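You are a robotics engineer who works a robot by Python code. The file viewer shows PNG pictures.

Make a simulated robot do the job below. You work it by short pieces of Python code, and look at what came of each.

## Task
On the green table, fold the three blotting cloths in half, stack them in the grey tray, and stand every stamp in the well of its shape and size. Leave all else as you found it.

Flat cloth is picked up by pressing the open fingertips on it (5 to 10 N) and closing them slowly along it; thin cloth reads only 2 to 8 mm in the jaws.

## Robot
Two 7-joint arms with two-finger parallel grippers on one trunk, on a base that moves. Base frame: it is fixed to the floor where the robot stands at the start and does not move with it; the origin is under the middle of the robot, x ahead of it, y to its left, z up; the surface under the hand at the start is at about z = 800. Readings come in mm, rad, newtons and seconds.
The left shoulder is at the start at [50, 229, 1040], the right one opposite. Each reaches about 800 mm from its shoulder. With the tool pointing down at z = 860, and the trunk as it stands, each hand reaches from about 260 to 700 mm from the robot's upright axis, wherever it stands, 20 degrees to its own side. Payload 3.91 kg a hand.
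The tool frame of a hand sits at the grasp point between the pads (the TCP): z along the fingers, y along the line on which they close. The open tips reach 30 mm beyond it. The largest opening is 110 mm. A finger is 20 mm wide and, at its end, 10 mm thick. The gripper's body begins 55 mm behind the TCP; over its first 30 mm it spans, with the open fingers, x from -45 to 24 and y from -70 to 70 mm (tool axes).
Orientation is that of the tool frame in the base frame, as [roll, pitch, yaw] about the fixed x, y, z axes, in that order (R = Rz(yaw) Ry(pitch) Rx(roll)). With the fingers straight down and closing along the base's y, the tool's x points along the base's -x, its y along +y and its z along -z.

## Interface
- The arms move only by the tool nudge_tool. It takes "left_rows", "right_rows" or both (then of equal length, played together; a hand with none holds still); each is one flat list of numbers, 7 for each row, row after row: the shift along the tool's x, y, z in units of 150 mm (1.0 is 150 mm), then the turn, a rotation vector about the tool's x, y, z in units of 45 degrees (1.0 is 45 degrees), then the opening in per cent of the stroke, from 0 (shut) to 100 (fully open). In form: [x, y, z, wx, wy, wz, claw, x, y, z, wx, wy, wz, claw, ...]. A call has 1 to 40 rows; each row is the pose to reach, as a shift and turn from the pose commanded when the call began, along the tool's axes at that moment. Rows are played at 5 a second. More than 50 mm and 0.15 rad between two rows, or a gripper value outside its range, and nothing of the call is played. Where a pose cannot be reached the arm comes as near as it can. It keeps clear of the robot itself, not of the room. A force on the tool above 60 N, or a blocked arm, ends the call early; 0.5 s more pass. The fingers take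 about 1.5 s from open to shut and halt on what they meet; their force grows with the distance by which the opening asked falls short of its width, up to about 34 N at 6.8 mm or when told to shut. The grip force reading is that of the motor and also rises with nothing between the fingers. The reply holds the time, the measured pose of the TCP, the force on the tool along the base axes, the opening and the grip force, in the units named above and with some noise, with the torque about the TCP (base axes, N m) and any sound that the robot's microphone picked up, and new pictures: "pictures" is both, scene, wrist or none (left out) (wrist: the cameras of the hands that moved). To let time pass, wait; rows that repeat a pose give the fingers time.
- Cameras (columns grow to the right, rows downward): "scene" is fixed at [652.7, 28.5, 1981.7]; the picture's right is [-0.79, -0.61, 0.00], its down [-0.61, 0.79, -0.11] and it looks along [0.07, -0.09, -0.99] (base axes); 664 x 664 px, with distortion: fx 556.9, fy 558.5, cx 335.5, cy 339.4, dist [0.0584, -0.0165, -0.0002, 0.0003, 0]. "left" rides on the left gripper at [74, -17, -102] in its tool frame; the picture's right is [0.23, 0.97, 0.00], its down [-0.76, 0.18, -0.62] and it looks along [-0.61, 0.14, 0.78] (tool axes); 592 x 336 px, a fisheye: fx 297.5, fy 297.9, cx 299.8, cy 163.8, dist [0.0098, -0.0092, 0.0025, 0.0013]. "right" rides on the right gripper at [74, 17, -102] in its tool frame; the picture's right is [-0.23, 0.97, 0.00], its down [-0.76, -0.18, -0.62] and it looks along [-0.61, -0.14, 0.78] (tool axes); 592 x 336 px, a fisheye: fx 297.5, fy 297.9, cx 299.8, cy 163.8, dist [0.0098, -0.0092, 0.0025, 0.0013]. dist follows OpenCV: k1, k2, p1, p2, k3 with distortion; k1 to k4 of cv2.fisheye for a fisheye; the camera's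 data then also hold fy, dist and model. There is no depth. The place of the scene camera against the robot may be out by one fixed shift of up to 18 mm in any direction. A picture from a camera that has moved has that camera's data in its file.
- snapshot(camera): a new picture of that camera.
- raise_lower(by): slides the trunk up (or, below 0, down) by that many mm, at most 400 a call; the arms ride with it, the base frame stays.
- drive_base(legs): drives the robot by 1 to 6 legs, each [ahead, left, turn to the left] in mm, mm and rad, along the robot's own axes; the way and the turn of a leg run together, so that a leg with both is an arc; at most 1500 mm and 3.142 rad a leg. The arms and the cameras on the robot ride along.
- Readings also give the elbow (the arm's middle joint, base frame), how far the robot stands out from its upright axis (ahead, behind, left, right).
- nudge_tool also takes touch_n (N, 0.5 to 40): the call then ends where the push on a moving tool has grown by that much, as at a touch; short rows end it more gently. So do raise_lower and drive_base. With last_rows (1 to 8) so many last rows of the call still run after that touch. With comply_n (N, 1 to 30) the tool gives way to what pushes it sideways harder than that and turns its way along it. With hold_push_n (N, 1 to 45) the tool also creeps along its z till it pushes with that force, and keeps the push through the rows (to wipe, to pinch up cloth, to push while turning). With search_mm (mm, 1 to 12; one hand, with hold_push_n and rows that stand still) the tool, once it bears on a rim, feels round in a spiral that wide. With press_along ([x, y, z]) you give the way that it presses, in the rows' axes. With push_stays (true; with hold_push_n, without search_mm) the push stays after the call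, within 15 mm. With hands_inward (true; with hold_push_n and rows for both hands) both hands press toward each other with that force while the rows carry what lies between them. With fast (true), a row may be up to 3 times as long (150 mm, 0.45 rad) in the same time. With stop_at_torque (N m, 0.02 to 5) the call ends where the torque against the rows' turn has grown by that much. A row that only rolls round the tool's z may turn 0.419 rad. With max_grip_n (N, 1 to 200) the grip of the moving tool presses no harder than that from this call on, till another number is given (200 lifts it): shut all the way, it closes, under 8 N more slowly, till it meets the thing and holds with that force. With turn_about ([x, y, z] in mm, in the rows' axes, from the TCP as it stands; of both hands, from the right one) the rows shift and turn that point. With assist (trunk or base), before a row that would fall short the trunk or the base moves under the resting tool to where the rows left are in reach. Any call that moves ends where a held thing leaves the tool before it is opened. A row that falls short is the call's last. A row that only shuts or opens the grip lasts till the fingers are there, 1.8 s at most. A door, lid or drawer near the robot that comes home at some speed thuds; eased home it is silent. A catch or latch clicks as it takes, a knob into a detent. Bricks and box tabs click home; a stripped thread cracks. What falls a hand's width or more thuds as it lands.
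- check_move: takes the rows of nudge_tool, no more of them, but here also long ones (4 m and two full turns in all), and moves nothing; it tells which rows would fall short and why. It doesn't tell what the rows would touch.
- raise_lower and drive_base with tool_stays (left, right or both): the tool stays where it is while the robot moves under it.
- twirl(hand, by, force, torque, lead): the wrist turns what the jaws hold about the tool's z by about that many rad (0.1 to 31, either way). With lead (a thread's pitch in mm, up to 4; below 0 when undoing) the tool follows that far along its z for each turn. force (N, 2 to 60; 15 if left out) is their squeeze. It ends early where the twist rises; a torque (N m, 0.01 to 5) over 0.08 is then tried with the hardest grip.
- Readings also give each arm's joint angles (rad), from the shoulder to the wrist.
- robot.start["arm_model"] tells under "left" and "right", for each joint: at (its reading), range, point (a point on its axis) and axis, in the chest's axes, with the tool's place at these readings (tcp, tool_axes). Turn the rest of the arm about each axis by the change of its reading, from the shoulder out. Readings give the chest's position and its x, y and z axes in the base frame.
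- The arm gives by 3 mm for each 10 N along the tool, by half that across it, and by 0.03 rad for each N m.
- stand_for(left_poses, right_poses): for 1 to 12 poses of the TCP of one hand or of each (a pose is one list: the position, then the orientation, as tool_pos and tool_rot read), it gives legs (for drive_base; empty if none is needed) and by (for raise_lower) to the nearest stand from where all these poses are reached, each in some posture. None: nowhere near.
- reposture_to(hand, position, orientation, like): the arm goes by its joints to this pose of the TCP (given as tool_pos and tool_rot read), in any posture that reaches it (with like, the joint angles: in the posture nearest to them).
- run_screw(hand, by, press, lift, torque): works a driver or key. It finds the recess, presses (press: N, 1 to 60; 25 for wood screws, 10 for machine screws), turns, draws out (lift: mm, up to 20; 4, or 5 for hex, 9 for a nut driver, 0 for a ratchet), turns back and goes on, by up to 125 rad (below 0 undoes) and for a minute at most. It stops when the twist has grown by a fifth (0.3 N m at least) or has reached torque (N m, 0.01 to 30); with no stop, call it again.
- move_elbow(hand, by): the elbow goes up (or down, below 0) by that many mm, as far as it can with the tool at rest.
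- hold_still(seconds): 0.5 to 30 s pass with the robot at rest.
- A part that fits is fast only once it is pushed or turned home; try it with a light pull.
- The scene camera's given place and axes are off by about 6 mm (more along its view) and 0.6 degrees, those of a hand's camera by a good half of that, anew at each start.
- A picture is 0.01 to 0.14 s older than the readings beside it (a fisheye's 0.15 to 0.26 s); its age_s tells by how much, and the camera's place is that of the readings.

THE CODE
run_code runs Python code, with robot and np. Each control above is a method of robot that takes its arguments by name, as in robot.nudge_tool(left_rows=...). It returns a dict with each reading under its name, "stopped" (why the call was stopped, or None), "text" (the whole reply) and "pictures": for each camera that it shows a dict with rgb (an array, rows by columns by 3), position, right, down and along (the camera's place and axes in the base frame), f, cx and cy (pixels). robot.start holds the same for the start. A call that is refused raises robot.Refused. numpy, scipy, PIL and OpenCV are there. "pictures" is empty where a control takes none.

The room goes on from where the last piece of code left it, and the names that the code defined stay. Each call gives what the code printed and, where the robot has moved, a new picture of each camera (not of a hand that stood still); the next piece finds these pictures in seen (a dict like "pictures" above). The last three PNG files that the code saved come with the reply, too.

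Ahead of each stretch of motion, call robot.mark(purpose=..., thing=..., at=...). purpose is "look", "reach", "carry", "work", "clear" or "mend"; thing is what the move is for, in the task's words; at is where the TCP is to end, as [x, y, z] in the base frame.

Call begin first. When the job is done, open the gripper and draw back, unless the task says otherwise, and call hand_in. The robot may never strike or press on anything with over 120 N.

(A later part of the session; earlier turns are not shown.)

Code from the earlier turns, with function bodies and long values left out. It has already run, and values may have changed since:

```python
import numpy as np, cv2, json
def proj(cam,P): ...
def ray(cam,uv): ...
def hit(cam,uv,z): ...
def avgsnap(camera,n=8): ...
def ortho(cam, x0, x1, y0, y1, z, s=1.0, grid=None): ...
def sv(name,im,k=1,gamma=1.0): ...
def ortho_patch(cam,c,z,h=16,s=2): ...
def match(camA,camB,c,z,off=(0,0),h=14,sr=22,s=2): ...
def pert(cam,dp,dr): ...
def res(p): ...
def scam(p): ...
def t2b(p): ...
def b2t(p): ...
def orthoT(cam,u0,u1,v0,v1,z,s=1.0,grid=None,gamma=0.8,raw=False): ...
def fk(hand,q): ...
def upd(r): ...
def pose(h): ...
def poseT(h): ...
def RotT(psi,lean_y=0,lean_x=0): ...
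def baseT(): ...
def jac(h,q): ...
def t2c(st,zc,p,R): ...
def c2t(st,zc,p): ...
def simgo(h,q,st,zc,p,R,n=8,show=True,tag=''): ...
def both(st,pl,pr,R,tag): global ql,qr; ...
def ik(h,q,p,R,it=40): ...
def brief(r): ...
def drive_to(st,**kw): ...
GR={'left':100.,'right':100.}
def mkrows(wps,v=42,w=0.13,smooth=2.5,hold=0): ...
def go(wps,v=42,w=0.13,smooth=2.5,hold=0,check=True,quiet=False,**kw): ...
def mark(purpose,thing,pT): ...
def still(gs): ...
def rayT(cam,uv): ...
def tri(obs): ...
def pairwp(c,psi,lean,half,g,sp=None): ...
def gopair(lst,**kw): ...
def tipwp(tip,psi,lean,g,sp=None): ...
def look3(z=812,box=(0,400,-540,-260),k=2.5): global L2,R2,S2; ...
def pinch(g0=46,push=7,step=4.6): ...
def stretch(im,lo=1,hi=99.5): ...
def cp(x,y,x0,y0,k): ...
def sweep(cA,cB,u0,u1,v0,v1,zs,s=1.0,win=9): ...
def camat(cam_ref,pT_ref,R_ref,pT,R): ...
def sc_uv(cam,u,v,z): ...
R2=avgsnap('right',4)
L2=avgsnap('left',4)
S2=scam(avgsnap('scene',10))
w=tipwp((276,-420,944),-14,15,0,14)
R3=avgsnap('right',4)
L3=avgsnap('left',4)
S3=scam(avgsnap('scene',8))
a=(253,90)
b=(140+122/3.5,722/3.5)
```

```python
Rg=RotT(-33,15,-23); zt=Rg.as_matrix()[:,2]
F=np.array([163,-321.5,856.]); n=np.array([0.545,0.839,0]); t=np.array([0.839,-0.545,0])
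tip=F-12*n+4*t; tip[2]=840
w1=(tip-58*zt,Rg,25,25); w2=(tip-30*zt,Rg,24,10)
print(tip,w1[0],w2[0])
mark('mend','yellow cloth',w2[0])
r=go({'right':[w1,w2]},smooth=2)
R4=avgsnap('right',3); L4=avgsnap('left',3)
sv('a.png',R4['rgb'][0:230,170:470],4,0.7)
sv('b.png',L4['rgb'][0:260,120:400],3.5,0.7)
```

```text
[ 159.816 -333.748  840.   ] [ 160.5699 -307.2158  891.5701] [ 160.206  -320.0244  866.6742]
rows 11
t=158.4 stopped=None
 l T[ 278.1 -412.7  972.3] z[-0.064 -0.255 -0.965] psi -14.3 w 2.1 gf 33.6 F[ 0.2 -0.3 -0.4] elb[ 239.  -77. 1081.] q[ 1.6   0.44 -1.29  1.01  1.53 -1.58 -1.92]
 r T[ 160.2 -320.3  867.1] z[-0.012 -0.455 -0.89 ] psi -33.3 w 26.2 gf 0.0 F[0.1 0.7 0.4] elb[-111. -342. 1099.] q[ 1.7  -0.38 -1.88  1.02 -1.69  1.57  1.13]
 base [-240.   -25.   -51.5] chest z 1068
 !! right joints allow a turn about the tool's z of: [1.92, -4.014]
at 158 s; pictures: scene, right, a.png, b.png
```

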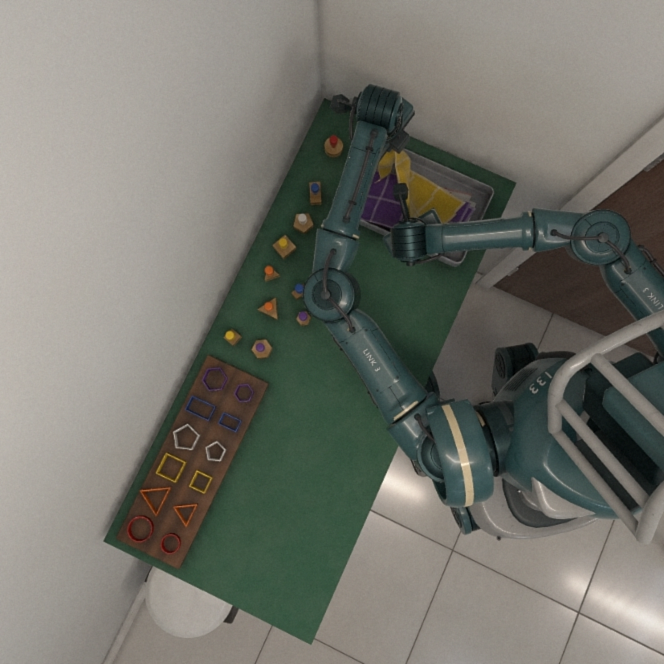

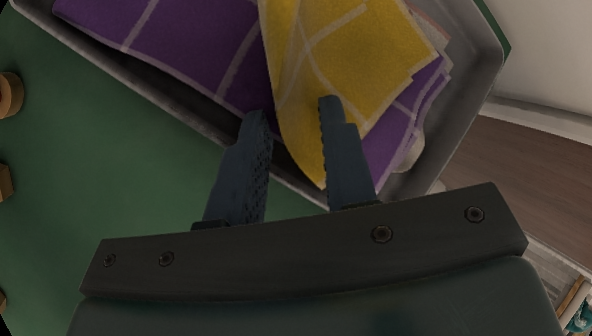

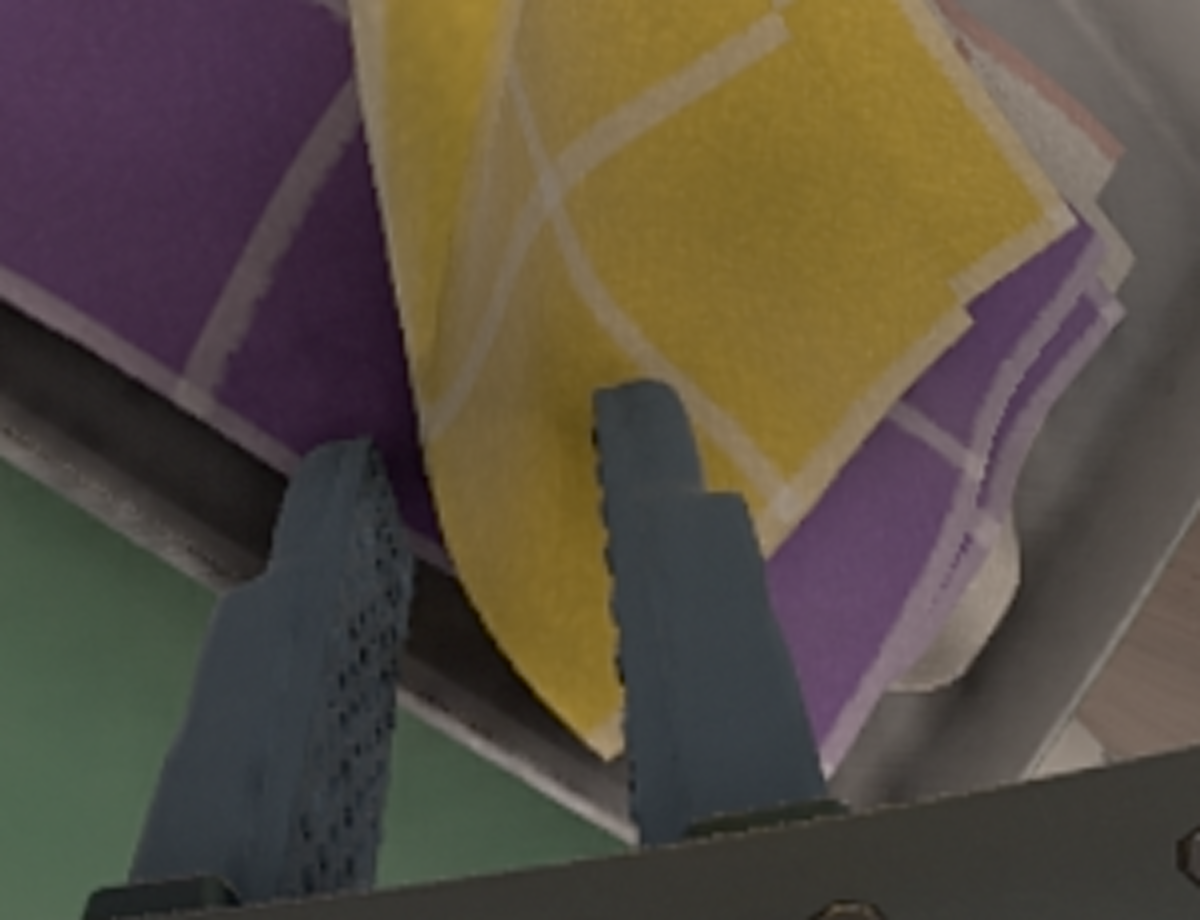

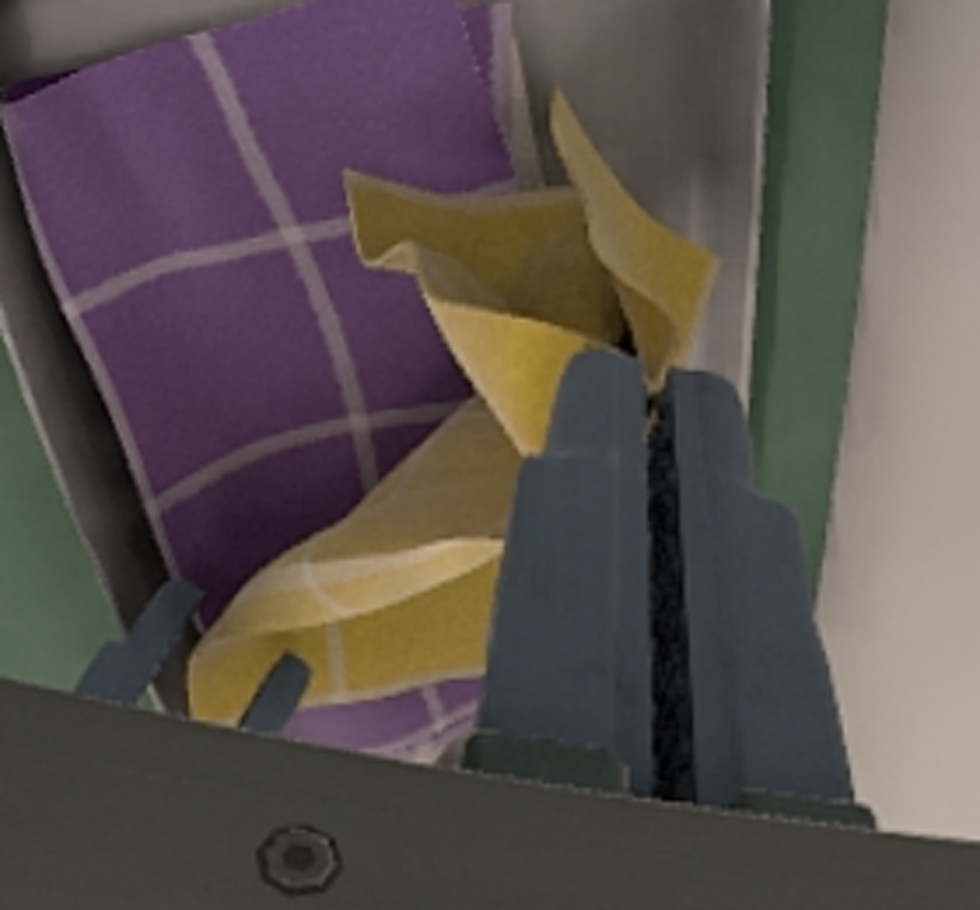

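```python
p,res=tri([(R4,(277,108.75)),(S3,proj(S3,t2b(np.array([172,-338,835.]))))])
pr,Rr=poseT('right'); print(p,res,Rr.inv().apply(p-pr))
p,res=tri([(R4,(170+608/4,758/4)),(R3,(253,90))]); print(p,res,Rr.inv().apply(p-pr))
p,res=tri([(R4,(170+790/4,500/4)),(R3,(200+535/4,295/4))]); print('stripe/near edge',p,res,Rr.inv().apply(p-pr))
p,res=tri([(R4,(170+970/4,320/4)),(R3,(200+827/4,305/4))]); print('top corner',p,res,Rr.inv().apply(p-pr))
p,res=tri([(R4,(170+1075/4,220/4)),(R3,(200+983/4,314/4))]); print('bottom corner',p,res,Rr.inv().apply(p-pr))
p,res=tri([(R4,(170+550/4,190/4)),(S3,proj(S3,t2b(np.array([171,-364,835.]))))]); print('cross',p,res,Rr.inv().apply(p-pr))
```

```text
[ 173.456  -332.4154  846.2636] [np.float64(2.1876863915139824), np.float64(2.187686391513961)] [11.7041 -6.9047 23.9221]
[ 119.828  -306.5344  831.8994] [np.float64(2.3899732527798663), np.float64(2.389973252779858)] [-49.0309   0.8804  25.5902]
stripe/near edge [ 112.5956 -356.0118  819.6365] [np.float64(2.5023113404493387), np.float64(2.502311340449467)] [-31.8168  35.9533  59.1202]
top corner [  89.7407 -412.4583  798.2698] [np.float64(1.4662614126317315), np.float64(1.466261412631634)] [-25.8803  81.8318 104.1205]
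bottom corner [  82.2287 -446.1713  799.3089] [np.float64(1.4678551188845537), np.float64(1.467855118884301)] [-13.7937 110.7683 118.6349]
cross [ 171.3944 -375.4797  804.5865] [np.float64(0.2867969117264796), np.float64(0.2867969117265446)] [22.0427  9.5306 80.6561]
at 158 s; pictures: none, as the robot has not moved
```

```python
rows=[]
for dz,g in [(2.5,24),(5,24),(5,19),(5,14),(5,9),(5,4),(5,0),(5,0),(5,0)]:
    rows+=[0,0,dz/150,0,0,0,g]
r=upd(robot.nudge_tool(right_rows=rows)); GR['right']=0.; brief(r)
R5=avgsnap('right',3); L5=avgsnap('left',3)
sv('a.png',R5['rgb'][0:230,170:470],4,0.7)
sv('b.png',L5['rgb'][0:260,120:400],3.5,0.7)
```

```text
t=161.2 stopped=None
 l T[ 278.1 -412.7  972.3] z[-0.064 -0.255 -0.965] psi -14.3 w 2.1 gf 33.9 F[ 0.2 -0.  -0.4] elb[ 239.  -77. 1081.] q[ 1.6   0.44 -1.29  1.01  1.53 -1.58 -1.92]
 r T[ 159.6 -322.3  862. ] z[-0.012 -0.455 -0.89 ] psi -33.3 w 2.3 gf 34.0 F[0.3 0.4 0.5] elb[-111. -343. 1096.] q[ 1.7  -0.38 -1.88  1.02 -1.7   1.56  1.13]
 base [-240.   -24.9  -51.5] chest z 1068
 !! right joints allow a turn about the tool's z of: [1.92, -4.014]
at 161 s; pictures: scene, right, a.png, b.png
```

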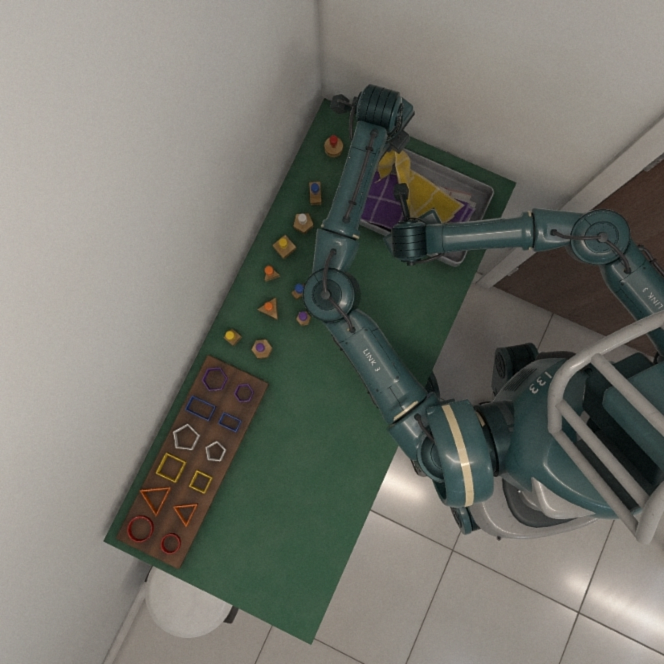

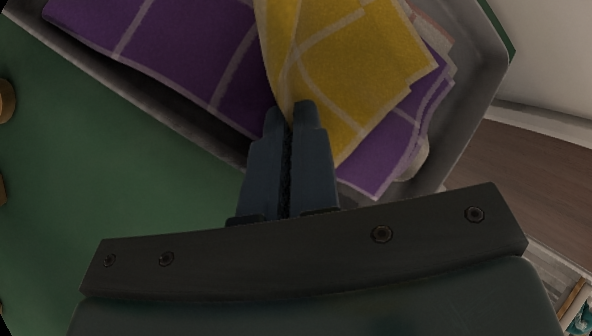

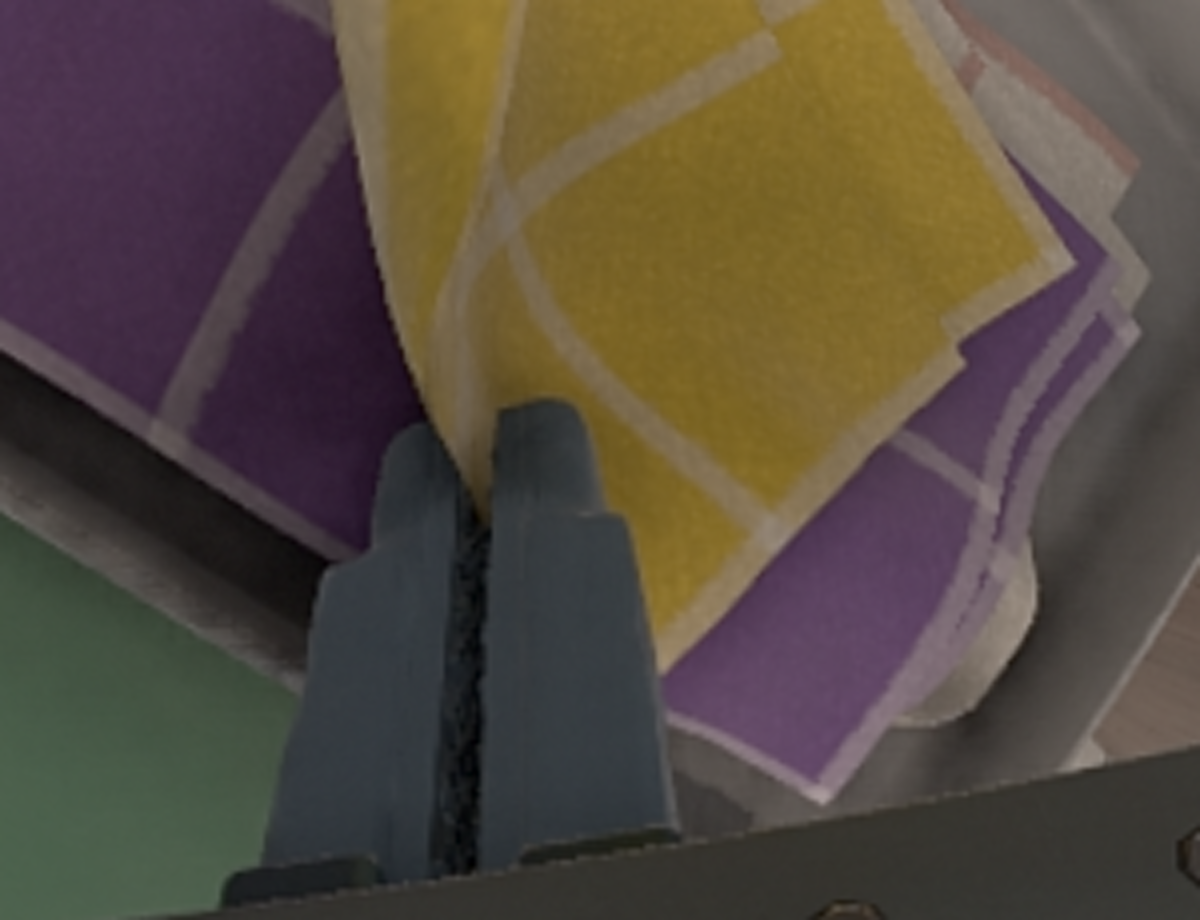

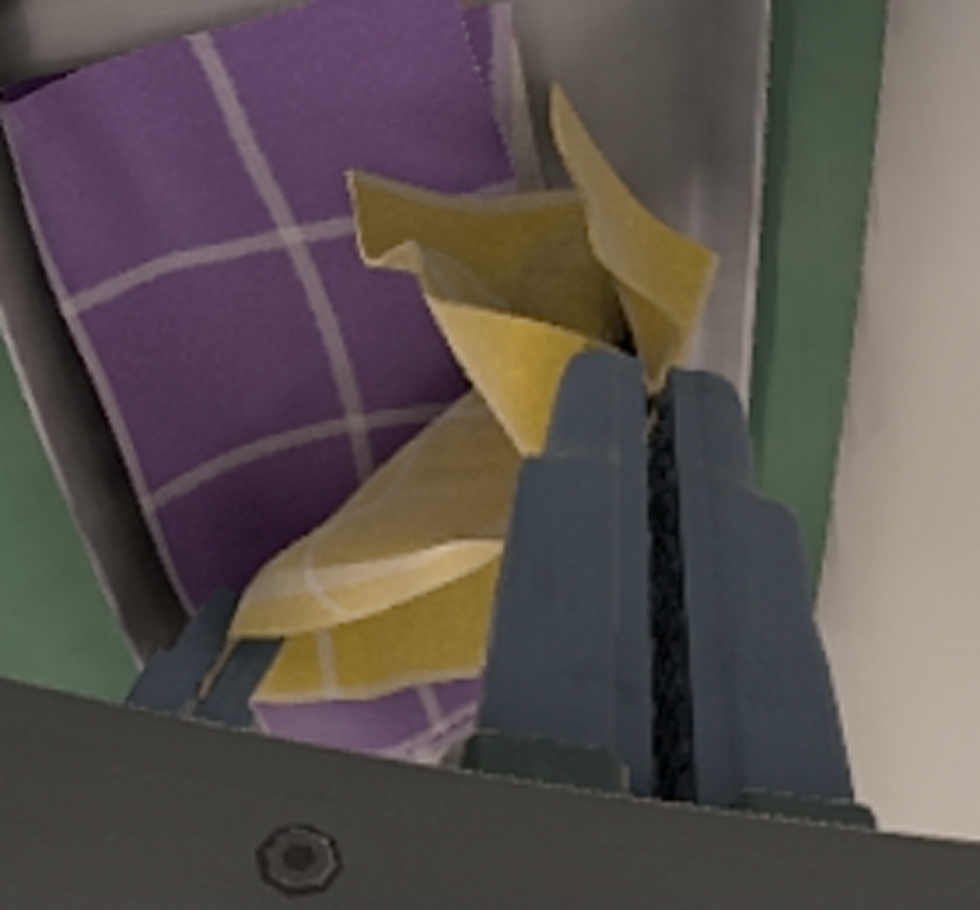

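```python
L=[tipwp((284,-425,950),-12,16,0,22),tipwp((296,-445,956),-8,20,0,22)]
Rw=[((np.array((142,-362,880.))-30*RotT(-20,8,-15).as_matrix()[:,2]),RotT(-20,8,-15),0,22),tipwp((120,-445,954),0,10,0,22)]
mark('mend','yellow cloth',Rw[-1][0])
r=go({'left':L,'right':Rw})
R5=avgsnap('right',3); L5=avgsnap('left',3); S5=scam(avgsnap('scene',8))
sv('a.png',R5['rgb'][0:230,120:470],3,0.7)
sv('b.png',L5['rgb'][0:260,120:450],3,0.7)
sv('c.png',orthoT(S5,20,360,-540,-260,835,3,20,0.7))
```

```text
rows 11
t=163.8 stopped=None
 l T[ 297.3 -434.7  984.6] z[-0.049 -0.335 -0.941] psi -7.9 w 2.1 gf 34.2 F[ 0.3 -0.2 -0.3] elb[ 231.  -91. 1086.] q[ 1.61  0.39 -1.26  0.88  1.5  -1.52 -1.89]
 r T[ 121.1 -440.6  984.4] z[-0.004 -0.172 -0.985] psi -0.0 w 2.3 gf 33.9 F[-0.1  0.3 -0.3] elb[-178. -420. 1146.] q[ 1.83 -0.04 -1.66  0.97 -1.48  1.66  0.09]
 base [-240.   -25.   -51.5] chest z 1068
 !! left joints allow a turn about the tool's z of: [1.047, -4.887]
 !! right joints allow a turn about the tool's z of: [2.967, -2.967]
at 165 s; pictures: scene, right, left, a.png, b.png, c.png
```

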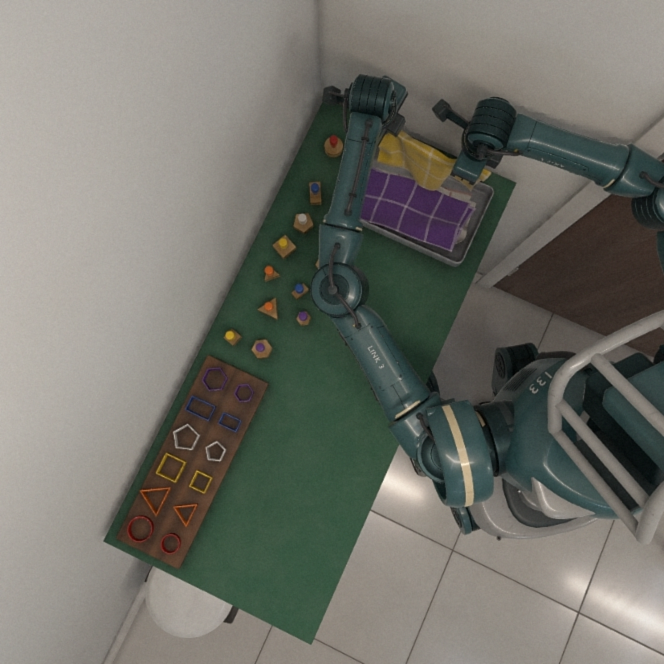

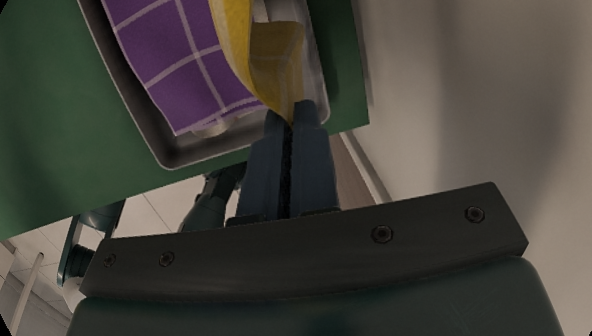

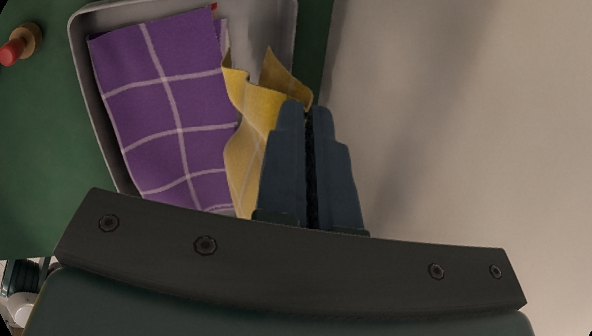

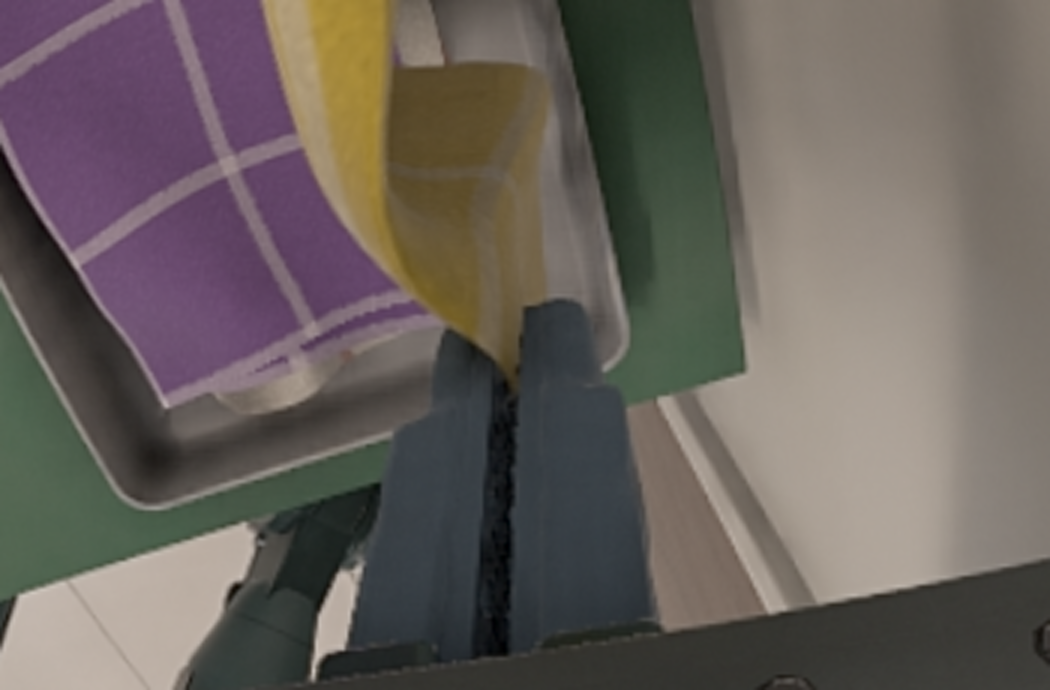

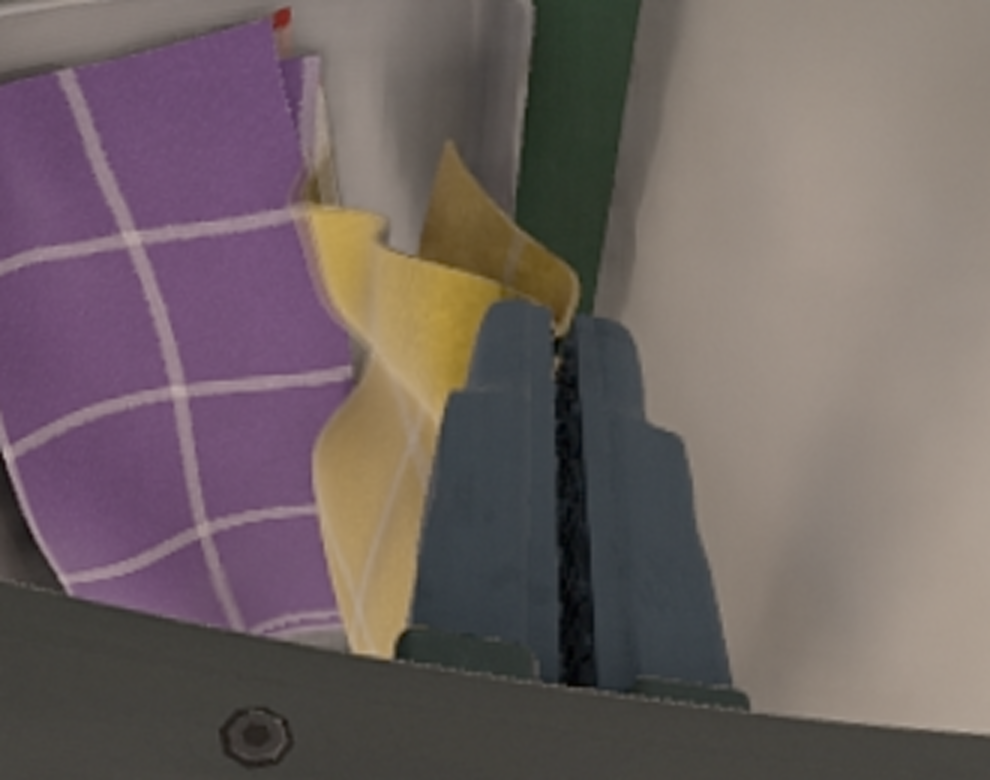

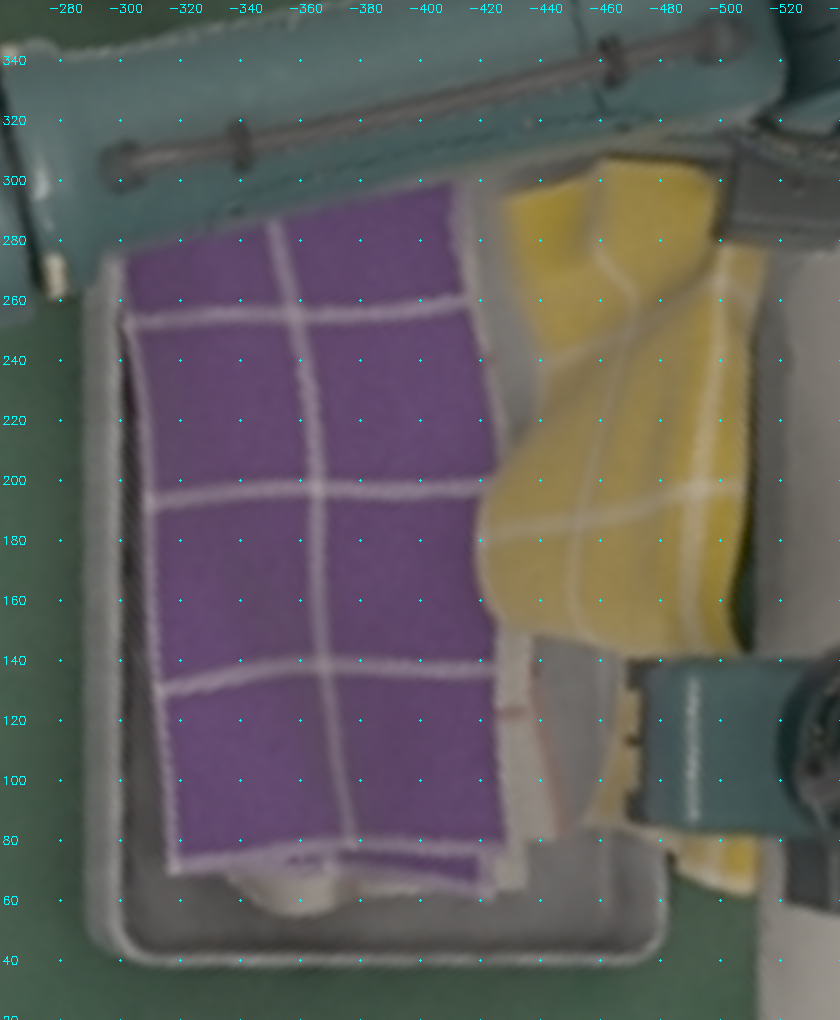

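```python
R5=avgsnap('right',3); L5=avgsnap('left',3); S5=scam(avgsnap('scene',8))
def sp(S,u,v,z=835.): return proj(S,t2b(np.array([u,v,z],float)))
print('mid hem',tri([(L5,(120+315/3,460/3)),(S5,sp(S5,182,-419))]))
print('3rd stripe hem',tri([(L5,(120+362/3,350/3)),(S5,sp(S5,237,-440))]))
print('ear',tri([(L5,(120+305/3,212/3)),(S5,sp(S5,292,-428))]))
for uv in [(120+305/3,175/3),(120+450/3,140/3)]:
    o,d=rayT(L5,uv); print('L',np.round(uv),[np.round(o+d*(z-o[2])/d[2]) for z in (820,830,840,850,860,880)])
for uv in [(120+545/3,72/3),(120+400/3,68/3)]:
    o,d=rayT(R5,uv); print('R',np.round(uv),[np.round(o+d*(z-o[2])/d[2]) for z in (820,830,840,850,860,880)])
sv('b.png',L5['rgb'][0:230,190:350],5,0.7)
for v_ in (-460,-468):
  for ln in (20,25,30):
    rows=mkrows({'left':[tipwp((298,v_,950),-8,ln,0),tipwp((298,v_,922),-8,ln,0)],'right':[tipwp((115,v_,950),0,10,0),tipwp((115,v_,922),0,10,0)]})
    print(v_,ln,robot.check_move(**rows)['text'][:200])
```

```text
mid hem (array([ 181.8942, -417.63  ,  838.3717]), [np.float64(0.022267947900626146), np.float64(0.022267947900605916)])
3rd stripe hem (array([ 235.3724, -431.4532,  855.6213]), [np.float64(0.6575318998406426), np.float64(0.6575318998410405)])
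ear (array([ 287.3762, -414.42  ,  869.1352]), [np.float64(1.4575461543204338), np.float64(1.4575461543205845)])
L [222.  58.] [array([ 277., -421.,  820.]), array([ 281., -420.,  830.]), array([ 285., -419.,  840.]), array([ 289., -418.,  850.]), array([ 293., -417.,  860.]), array([ 301., -415.,  880.])]
L [270.  47.] [array([ 285., -465.,  820.]), array([ 289., -463.,  830.]), array([ 293., -460.,  840.]), array([ 296., -457.,  850.]), array([ 300., -454.,  860.]), array([ 307., -449.,  880.])]
R [302.  24.] [array([ 141., -475.,  820.]), array([ 143., -473.,  830.]), array([ 145., -472.,  840.]), array([ 147., -471.,  850.]), array([ 149., -469.,  860.]), array([ 153., -467.,  880.])]
R [253.  23.] [array([ 154., -434.,  820.]), array([ 156., -434.,  830.]), array([ 157., -434.,  840.]), array([ 159., -435.,  850.]), array([ 160., -435.,  860.]), array([ 163., -435.,  880.])]
-460 20 every row is in reach
-460 25 every row is in reach
-460 30 every row is in reach
-468 20 every row is in reach
-468 25 every row is in reach
-468 30 every row is in reach
at 165 s; pictures: scene, b.png
```

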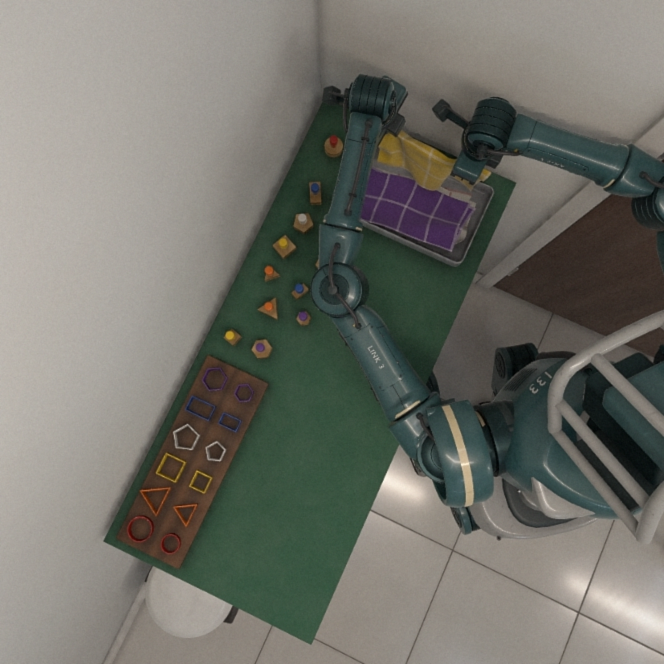

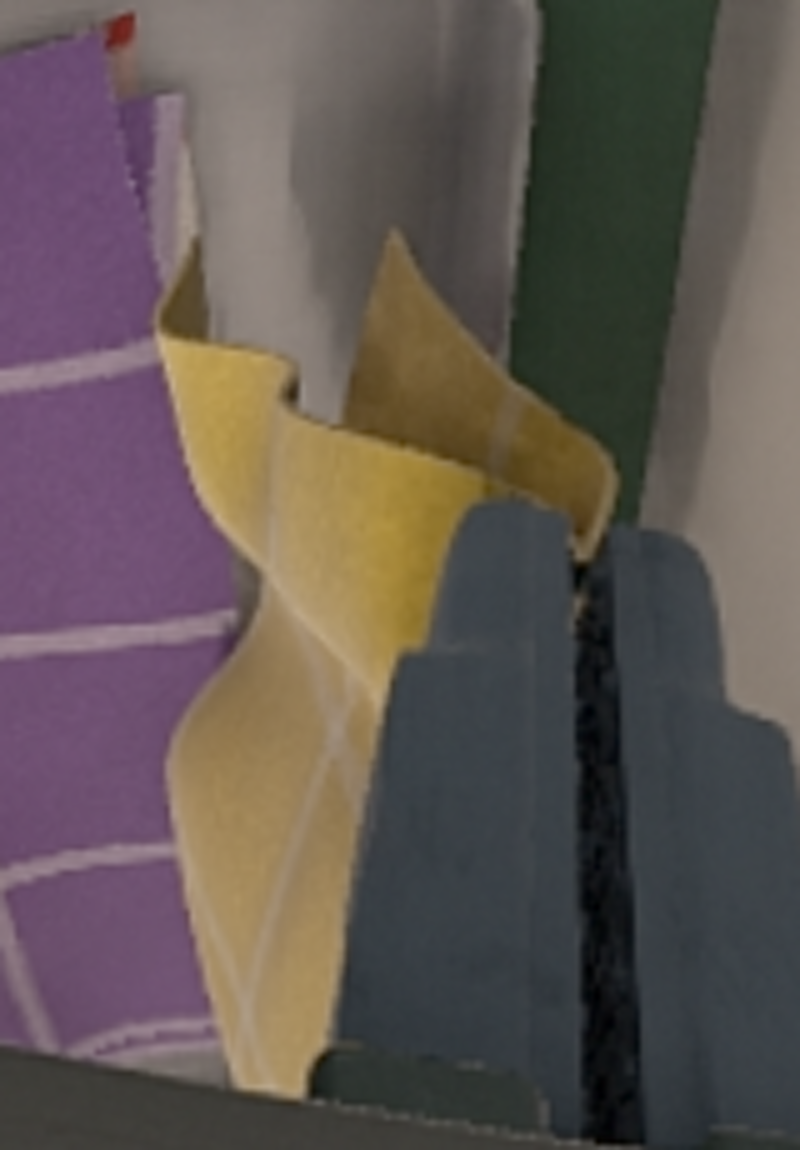

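```python
L=[tipwp((298,-466,950),-8,20,0,16),tipwp((299,-472,926),-8,20,0,14),tipwp((301,-455,921),-6,20,0,14),tipwp((303,-405,919),-4,22,0,14)]
Rw=[tipwp((116,-452,946),-3,10,0,16),tipwp((116,-455,926),-3,10,0,14),tipwp((118,-444,921),-2,12,0,14),tipwp((119,-403,917),0,20,0,14)]
mark('mend','yellow cloth',Rw[-1][0])
r=go({'left':L,'right':Rw},smooth=2)
R5=avgsnap('right',3); L5=avgsnap('left',3); S5=scam(avgsnap('scene',8))
sv('a.png',R5['rgb'][0:230,120:470],3,0.7)
sv('b.png',L5['rgb'][0:260,150:450],3.5,0.7)
sv('c.png',orthoT(S5,20,360,-540,-260,835,3,20,0.7))
```

```text
rows 10
t=167.3 stopped=None
 l T[ 303.9 -393.6  946.3] z[-0.022 -0.374 -0.927] psi -3.9 w 2.1 gf 34.0 F[-0.7 -0.4 -0.1] elb[ 260.  -33. 1058.] q[ 1.51  0.6  -1.27  1.19  1.48 -1.42 -1.74]
 r T[ 118.3 -392.1  944.3] z[ 0.002 -0.343 -0.94 ] psi -0.0 w 2.3 gf 34.2 F[0.7 0.3 0. ] elb[-169. -413. 1143.] q[ 1.83 -0.08 -1.74  1.22 -1.59  1.61  0.36]
 base [-239.8  -24.8  -51.5] chest z 1069
 !! left joints allow a turn about the tool's z of: [1.222, -4.712]
 !! right joints allow a turn about the tool's z of: [2.618, -3.316]
at 168 s; pictures: scene, right, left, a.png, b.png, c.png
```

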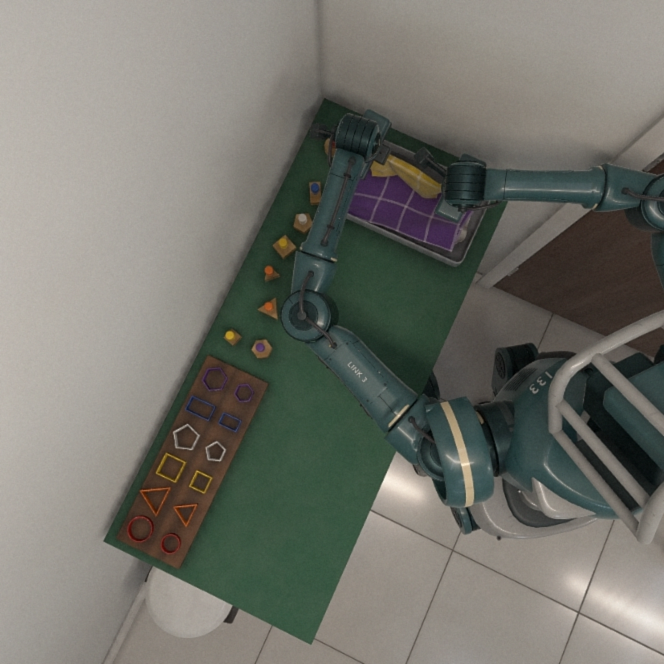

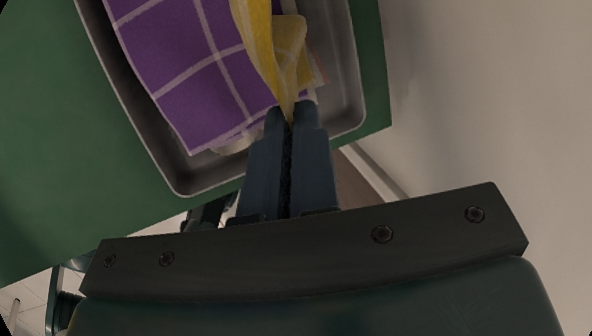

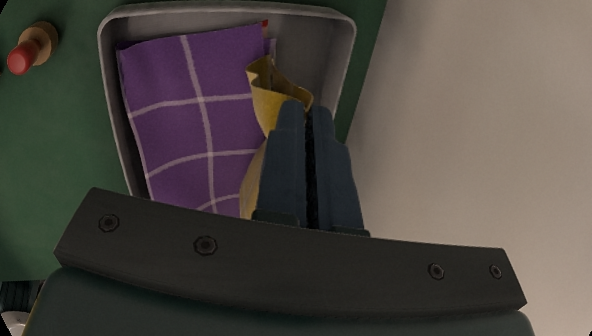

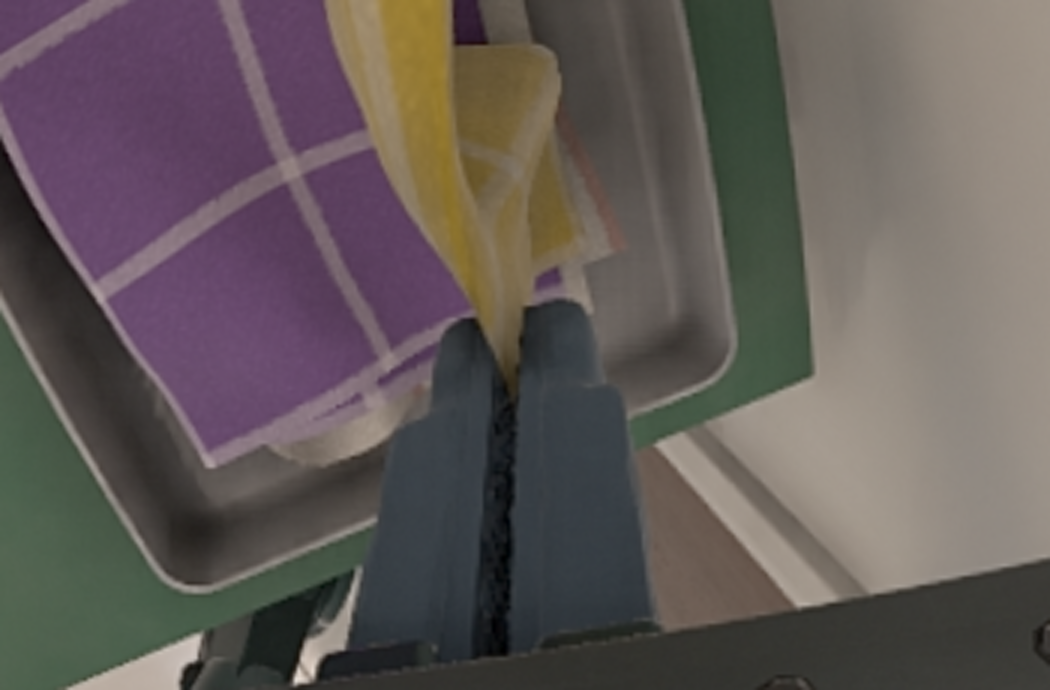

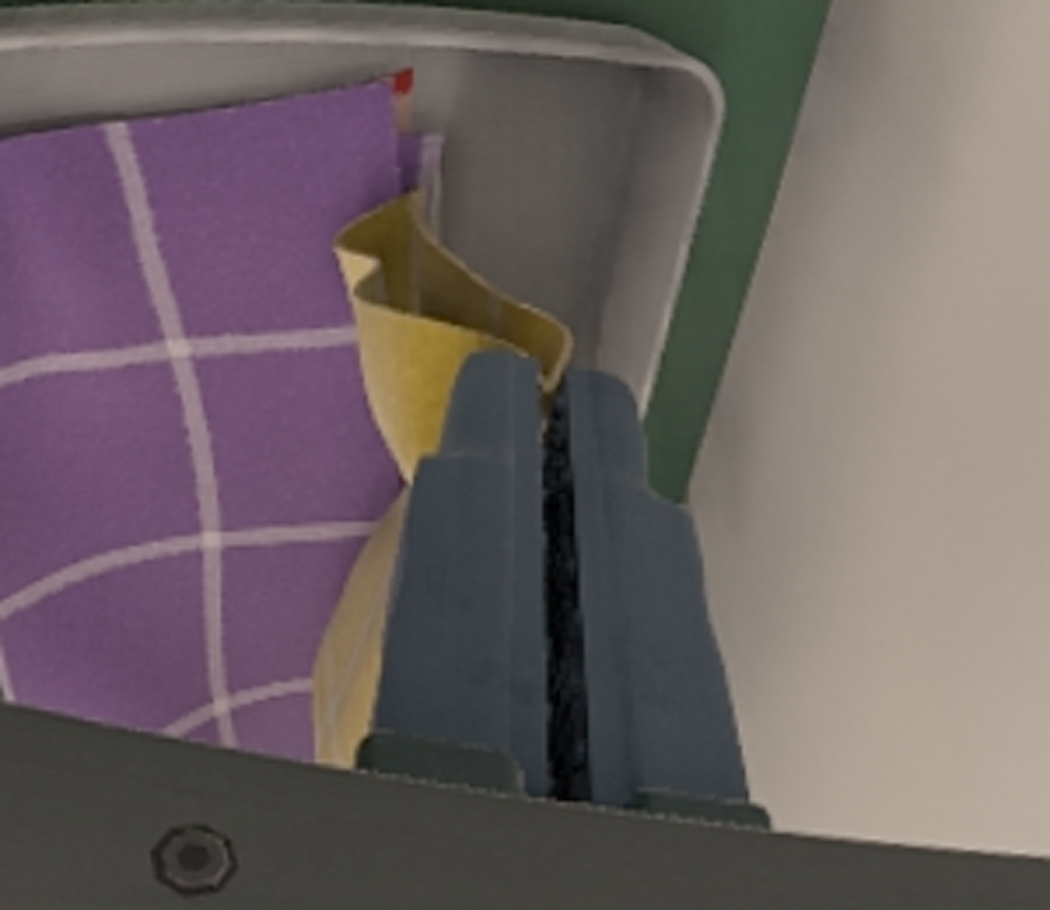

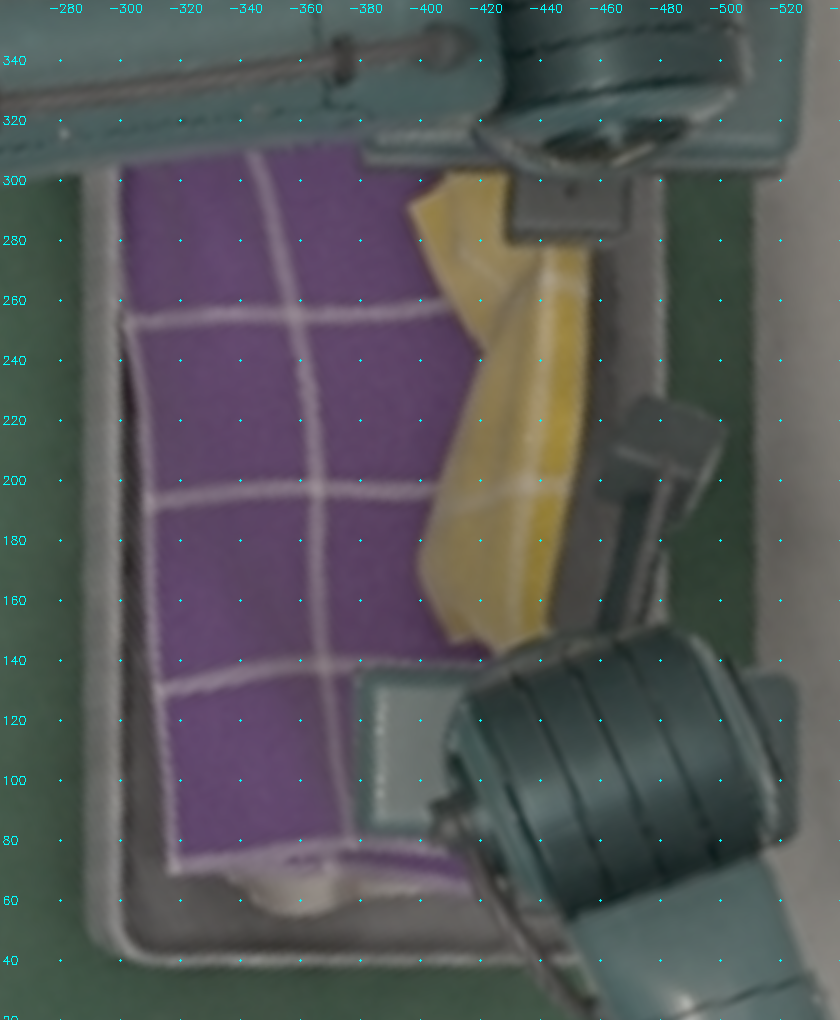

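```python
for nm,cam,uv in [('far corner',L5,(150+418/3.5,192/3.5)),('ear',L5,(150+335/3.5,243/3.5)),('mid',L5,(150+315/3.5,690/3.5)),('near bottom corner',R5,(120+585/3,255/3)),('near wave',R5,(120+555/3,52/3)),('hem',R5,(120+455/3,45/3))]:
    o,d=rayT(cam,uv); print(nm,[np.round(o+d*(z-o[2])/d[2]) for z in (812,822,832,842,855)])
print('mid',tri([(L5,(150+315/3.5,690/3.5)),(S5,sp(S5,178,-399))]))
print('ear',tri([(L5,(150+335/3.5,243/3.5)),(S5,sp(S5,291,-396))]))
sv('a.png',R5['rgb'][0:140,230:350],7,0.7)
sv('b.png',L5['rgb'][30:230,220:340],5,0.6)
```

```text
far corner [array([ 297., -423.,  812.]), array([ 301., -419.,  822.]), array([ 305., -416.,  832.]), array([ 308., -412.,  842.]), array([ 313., -408.,  855.])]
ear [array([ 284., -404.,  812.]), array([ 289., -401.,  822.]), array([ 293., -398.,  832.]), array([ 297., -396.,  842.]), array([ 303., -392.,  855.])]
mid [array([ 132., -406.,  812.]), array([ 143., -403.,  822.]), array([ 154., -400.,  832.]), array([ 166., -398.,  842.]), array([ 180., -394.,  855.])]
near bottom corner [array([  88., -447.,  812.]), array([  92., -443.,  822.]), array([  97., -440.,  832.]), array([ 101., -437.,  842.]), array([ 107., -433.,  855.])]
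near wave [array([ 149., -452.,  812.]), array([ 151., -448.,  822.]), array([ 152., -445.,  832.]), array([ 154., -442.,  842.]), array([ 157., -437.,  855.])]
hem [array([ 158., -426.,  812.]), array([ 160., -423.,  822.]), array([ 161., -421.,  832.]), array([ 163., -419.,  842.]), array([ 165., -416.,  855.])]
mid (array([ 177.5336, -393.4389,  852.1525]), [np.float64(1.3856790631024807), np.float64(1.3856790631025089)])
ear (array([ 291.6318, -398.9865,  828.6461]), [np.float64(0.29647463278435826), np.float64(0.2964746327842414)])
at 168 s; pictures: a.png, b.png
```

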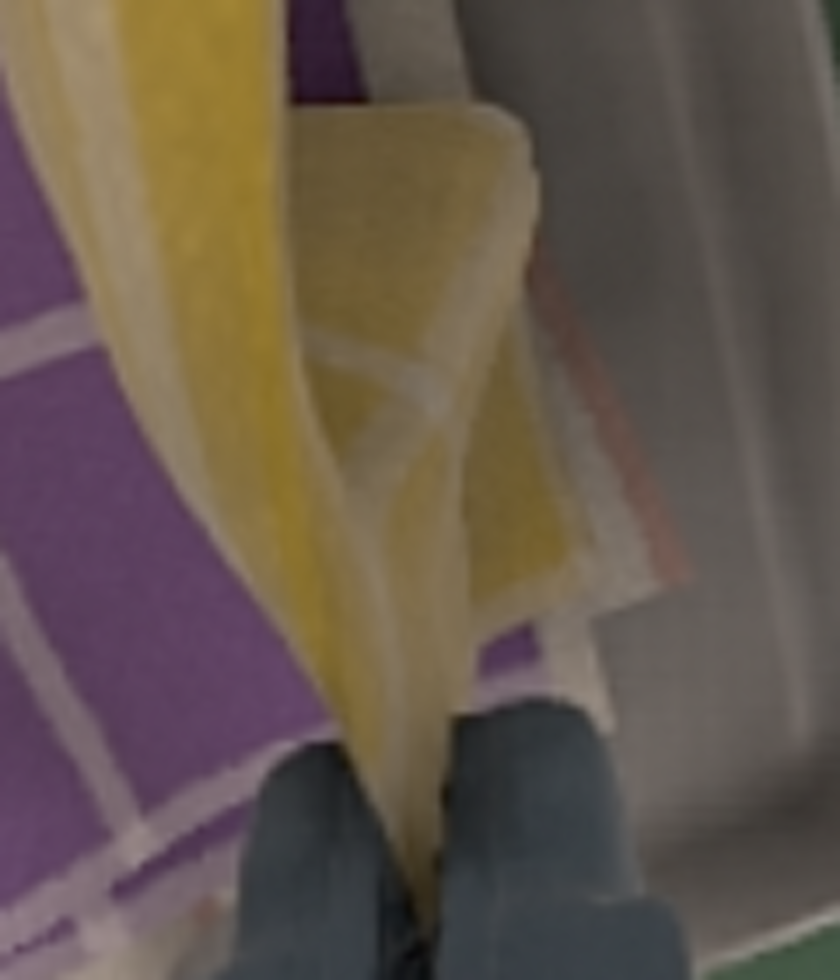

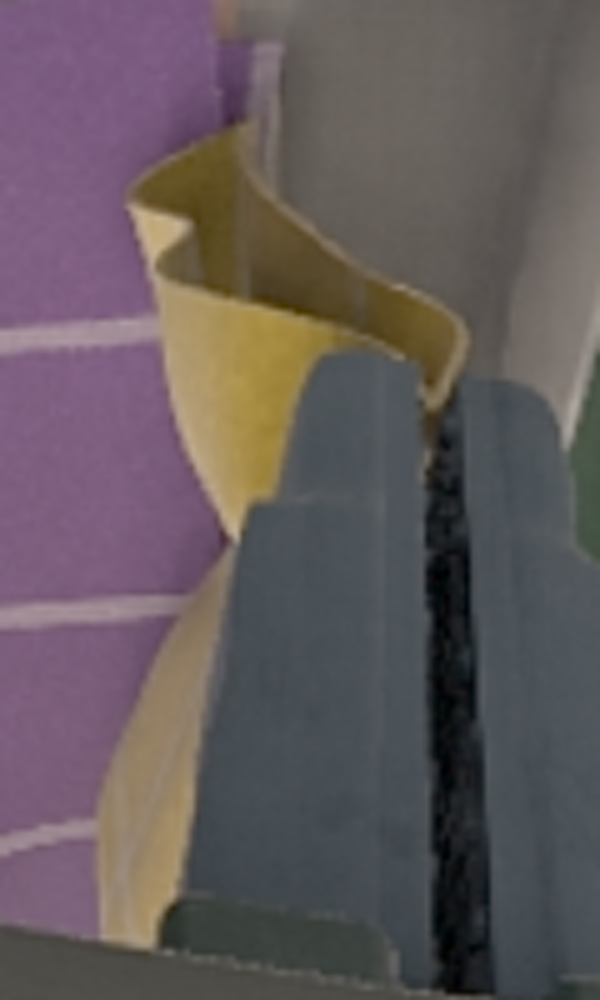

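```python
L=[tipwp((304,-381,896),-2,26,0,14),tipwp((305,-354,870),0,32,0,14),tipwp((305,-335,853),0,36,0,12)]
Rw=[tipwp((120,-386,894),0,25,0,14),tipwp((121,-364,868),0,31,0,14),tipwp((121,-347,850),0,35,0,12)]
mark('mend','yellow cloth',Rw[-1][0])
r=go({'left':L,'right':Rw},smooth=2)
R5=avgsnap('right',3); L5=avgsnap('left',3); S5=scam(avgsnap('scene',8))
sv('a.png',R5['rgb'][0:230,120:470],3,0.7)
sv('b.png',L5['rgb'][0:260,150:450],3.5,0.7)
sv('c.png',orthoT(S5,20,360,-540,-260,830,3,20,0.7))
```

```text
rows 10
t=170.2 stopped=None
 l T[ 304.4 -317.9  878. ] z[-0.006 -0.592 -0.806] psi -0.2 w 2.1 gf 34.1 F[ 0.  -0.3  0.2] elb[ 275.   93. 1010.] q[ 1.22  0.98 -1.2   1.66  1.42 -1.02 -1.62]
 r T[ 121.4 -329.9  874.7] z[ 0.    -0.575 -0.818] psi 0.2 w 2.3 gf 34.2 F[ 0.1  0.3 -0.1] elb[-126. -365. 1119.] q[ 1.77 -0.29 -1.92  1.29 -1.76  1.62  0.66]
 base [-239.8  -24.8  -51.5] chest z 1069
 !! left joints allow a turn about the tool's z of: [1.396, -4.712]
 !! right joints allow a turn about the tool's z of: [2.443, -3.665]
at 170 s; pictures: scene, right, left, a.png, b.png, c.png
```

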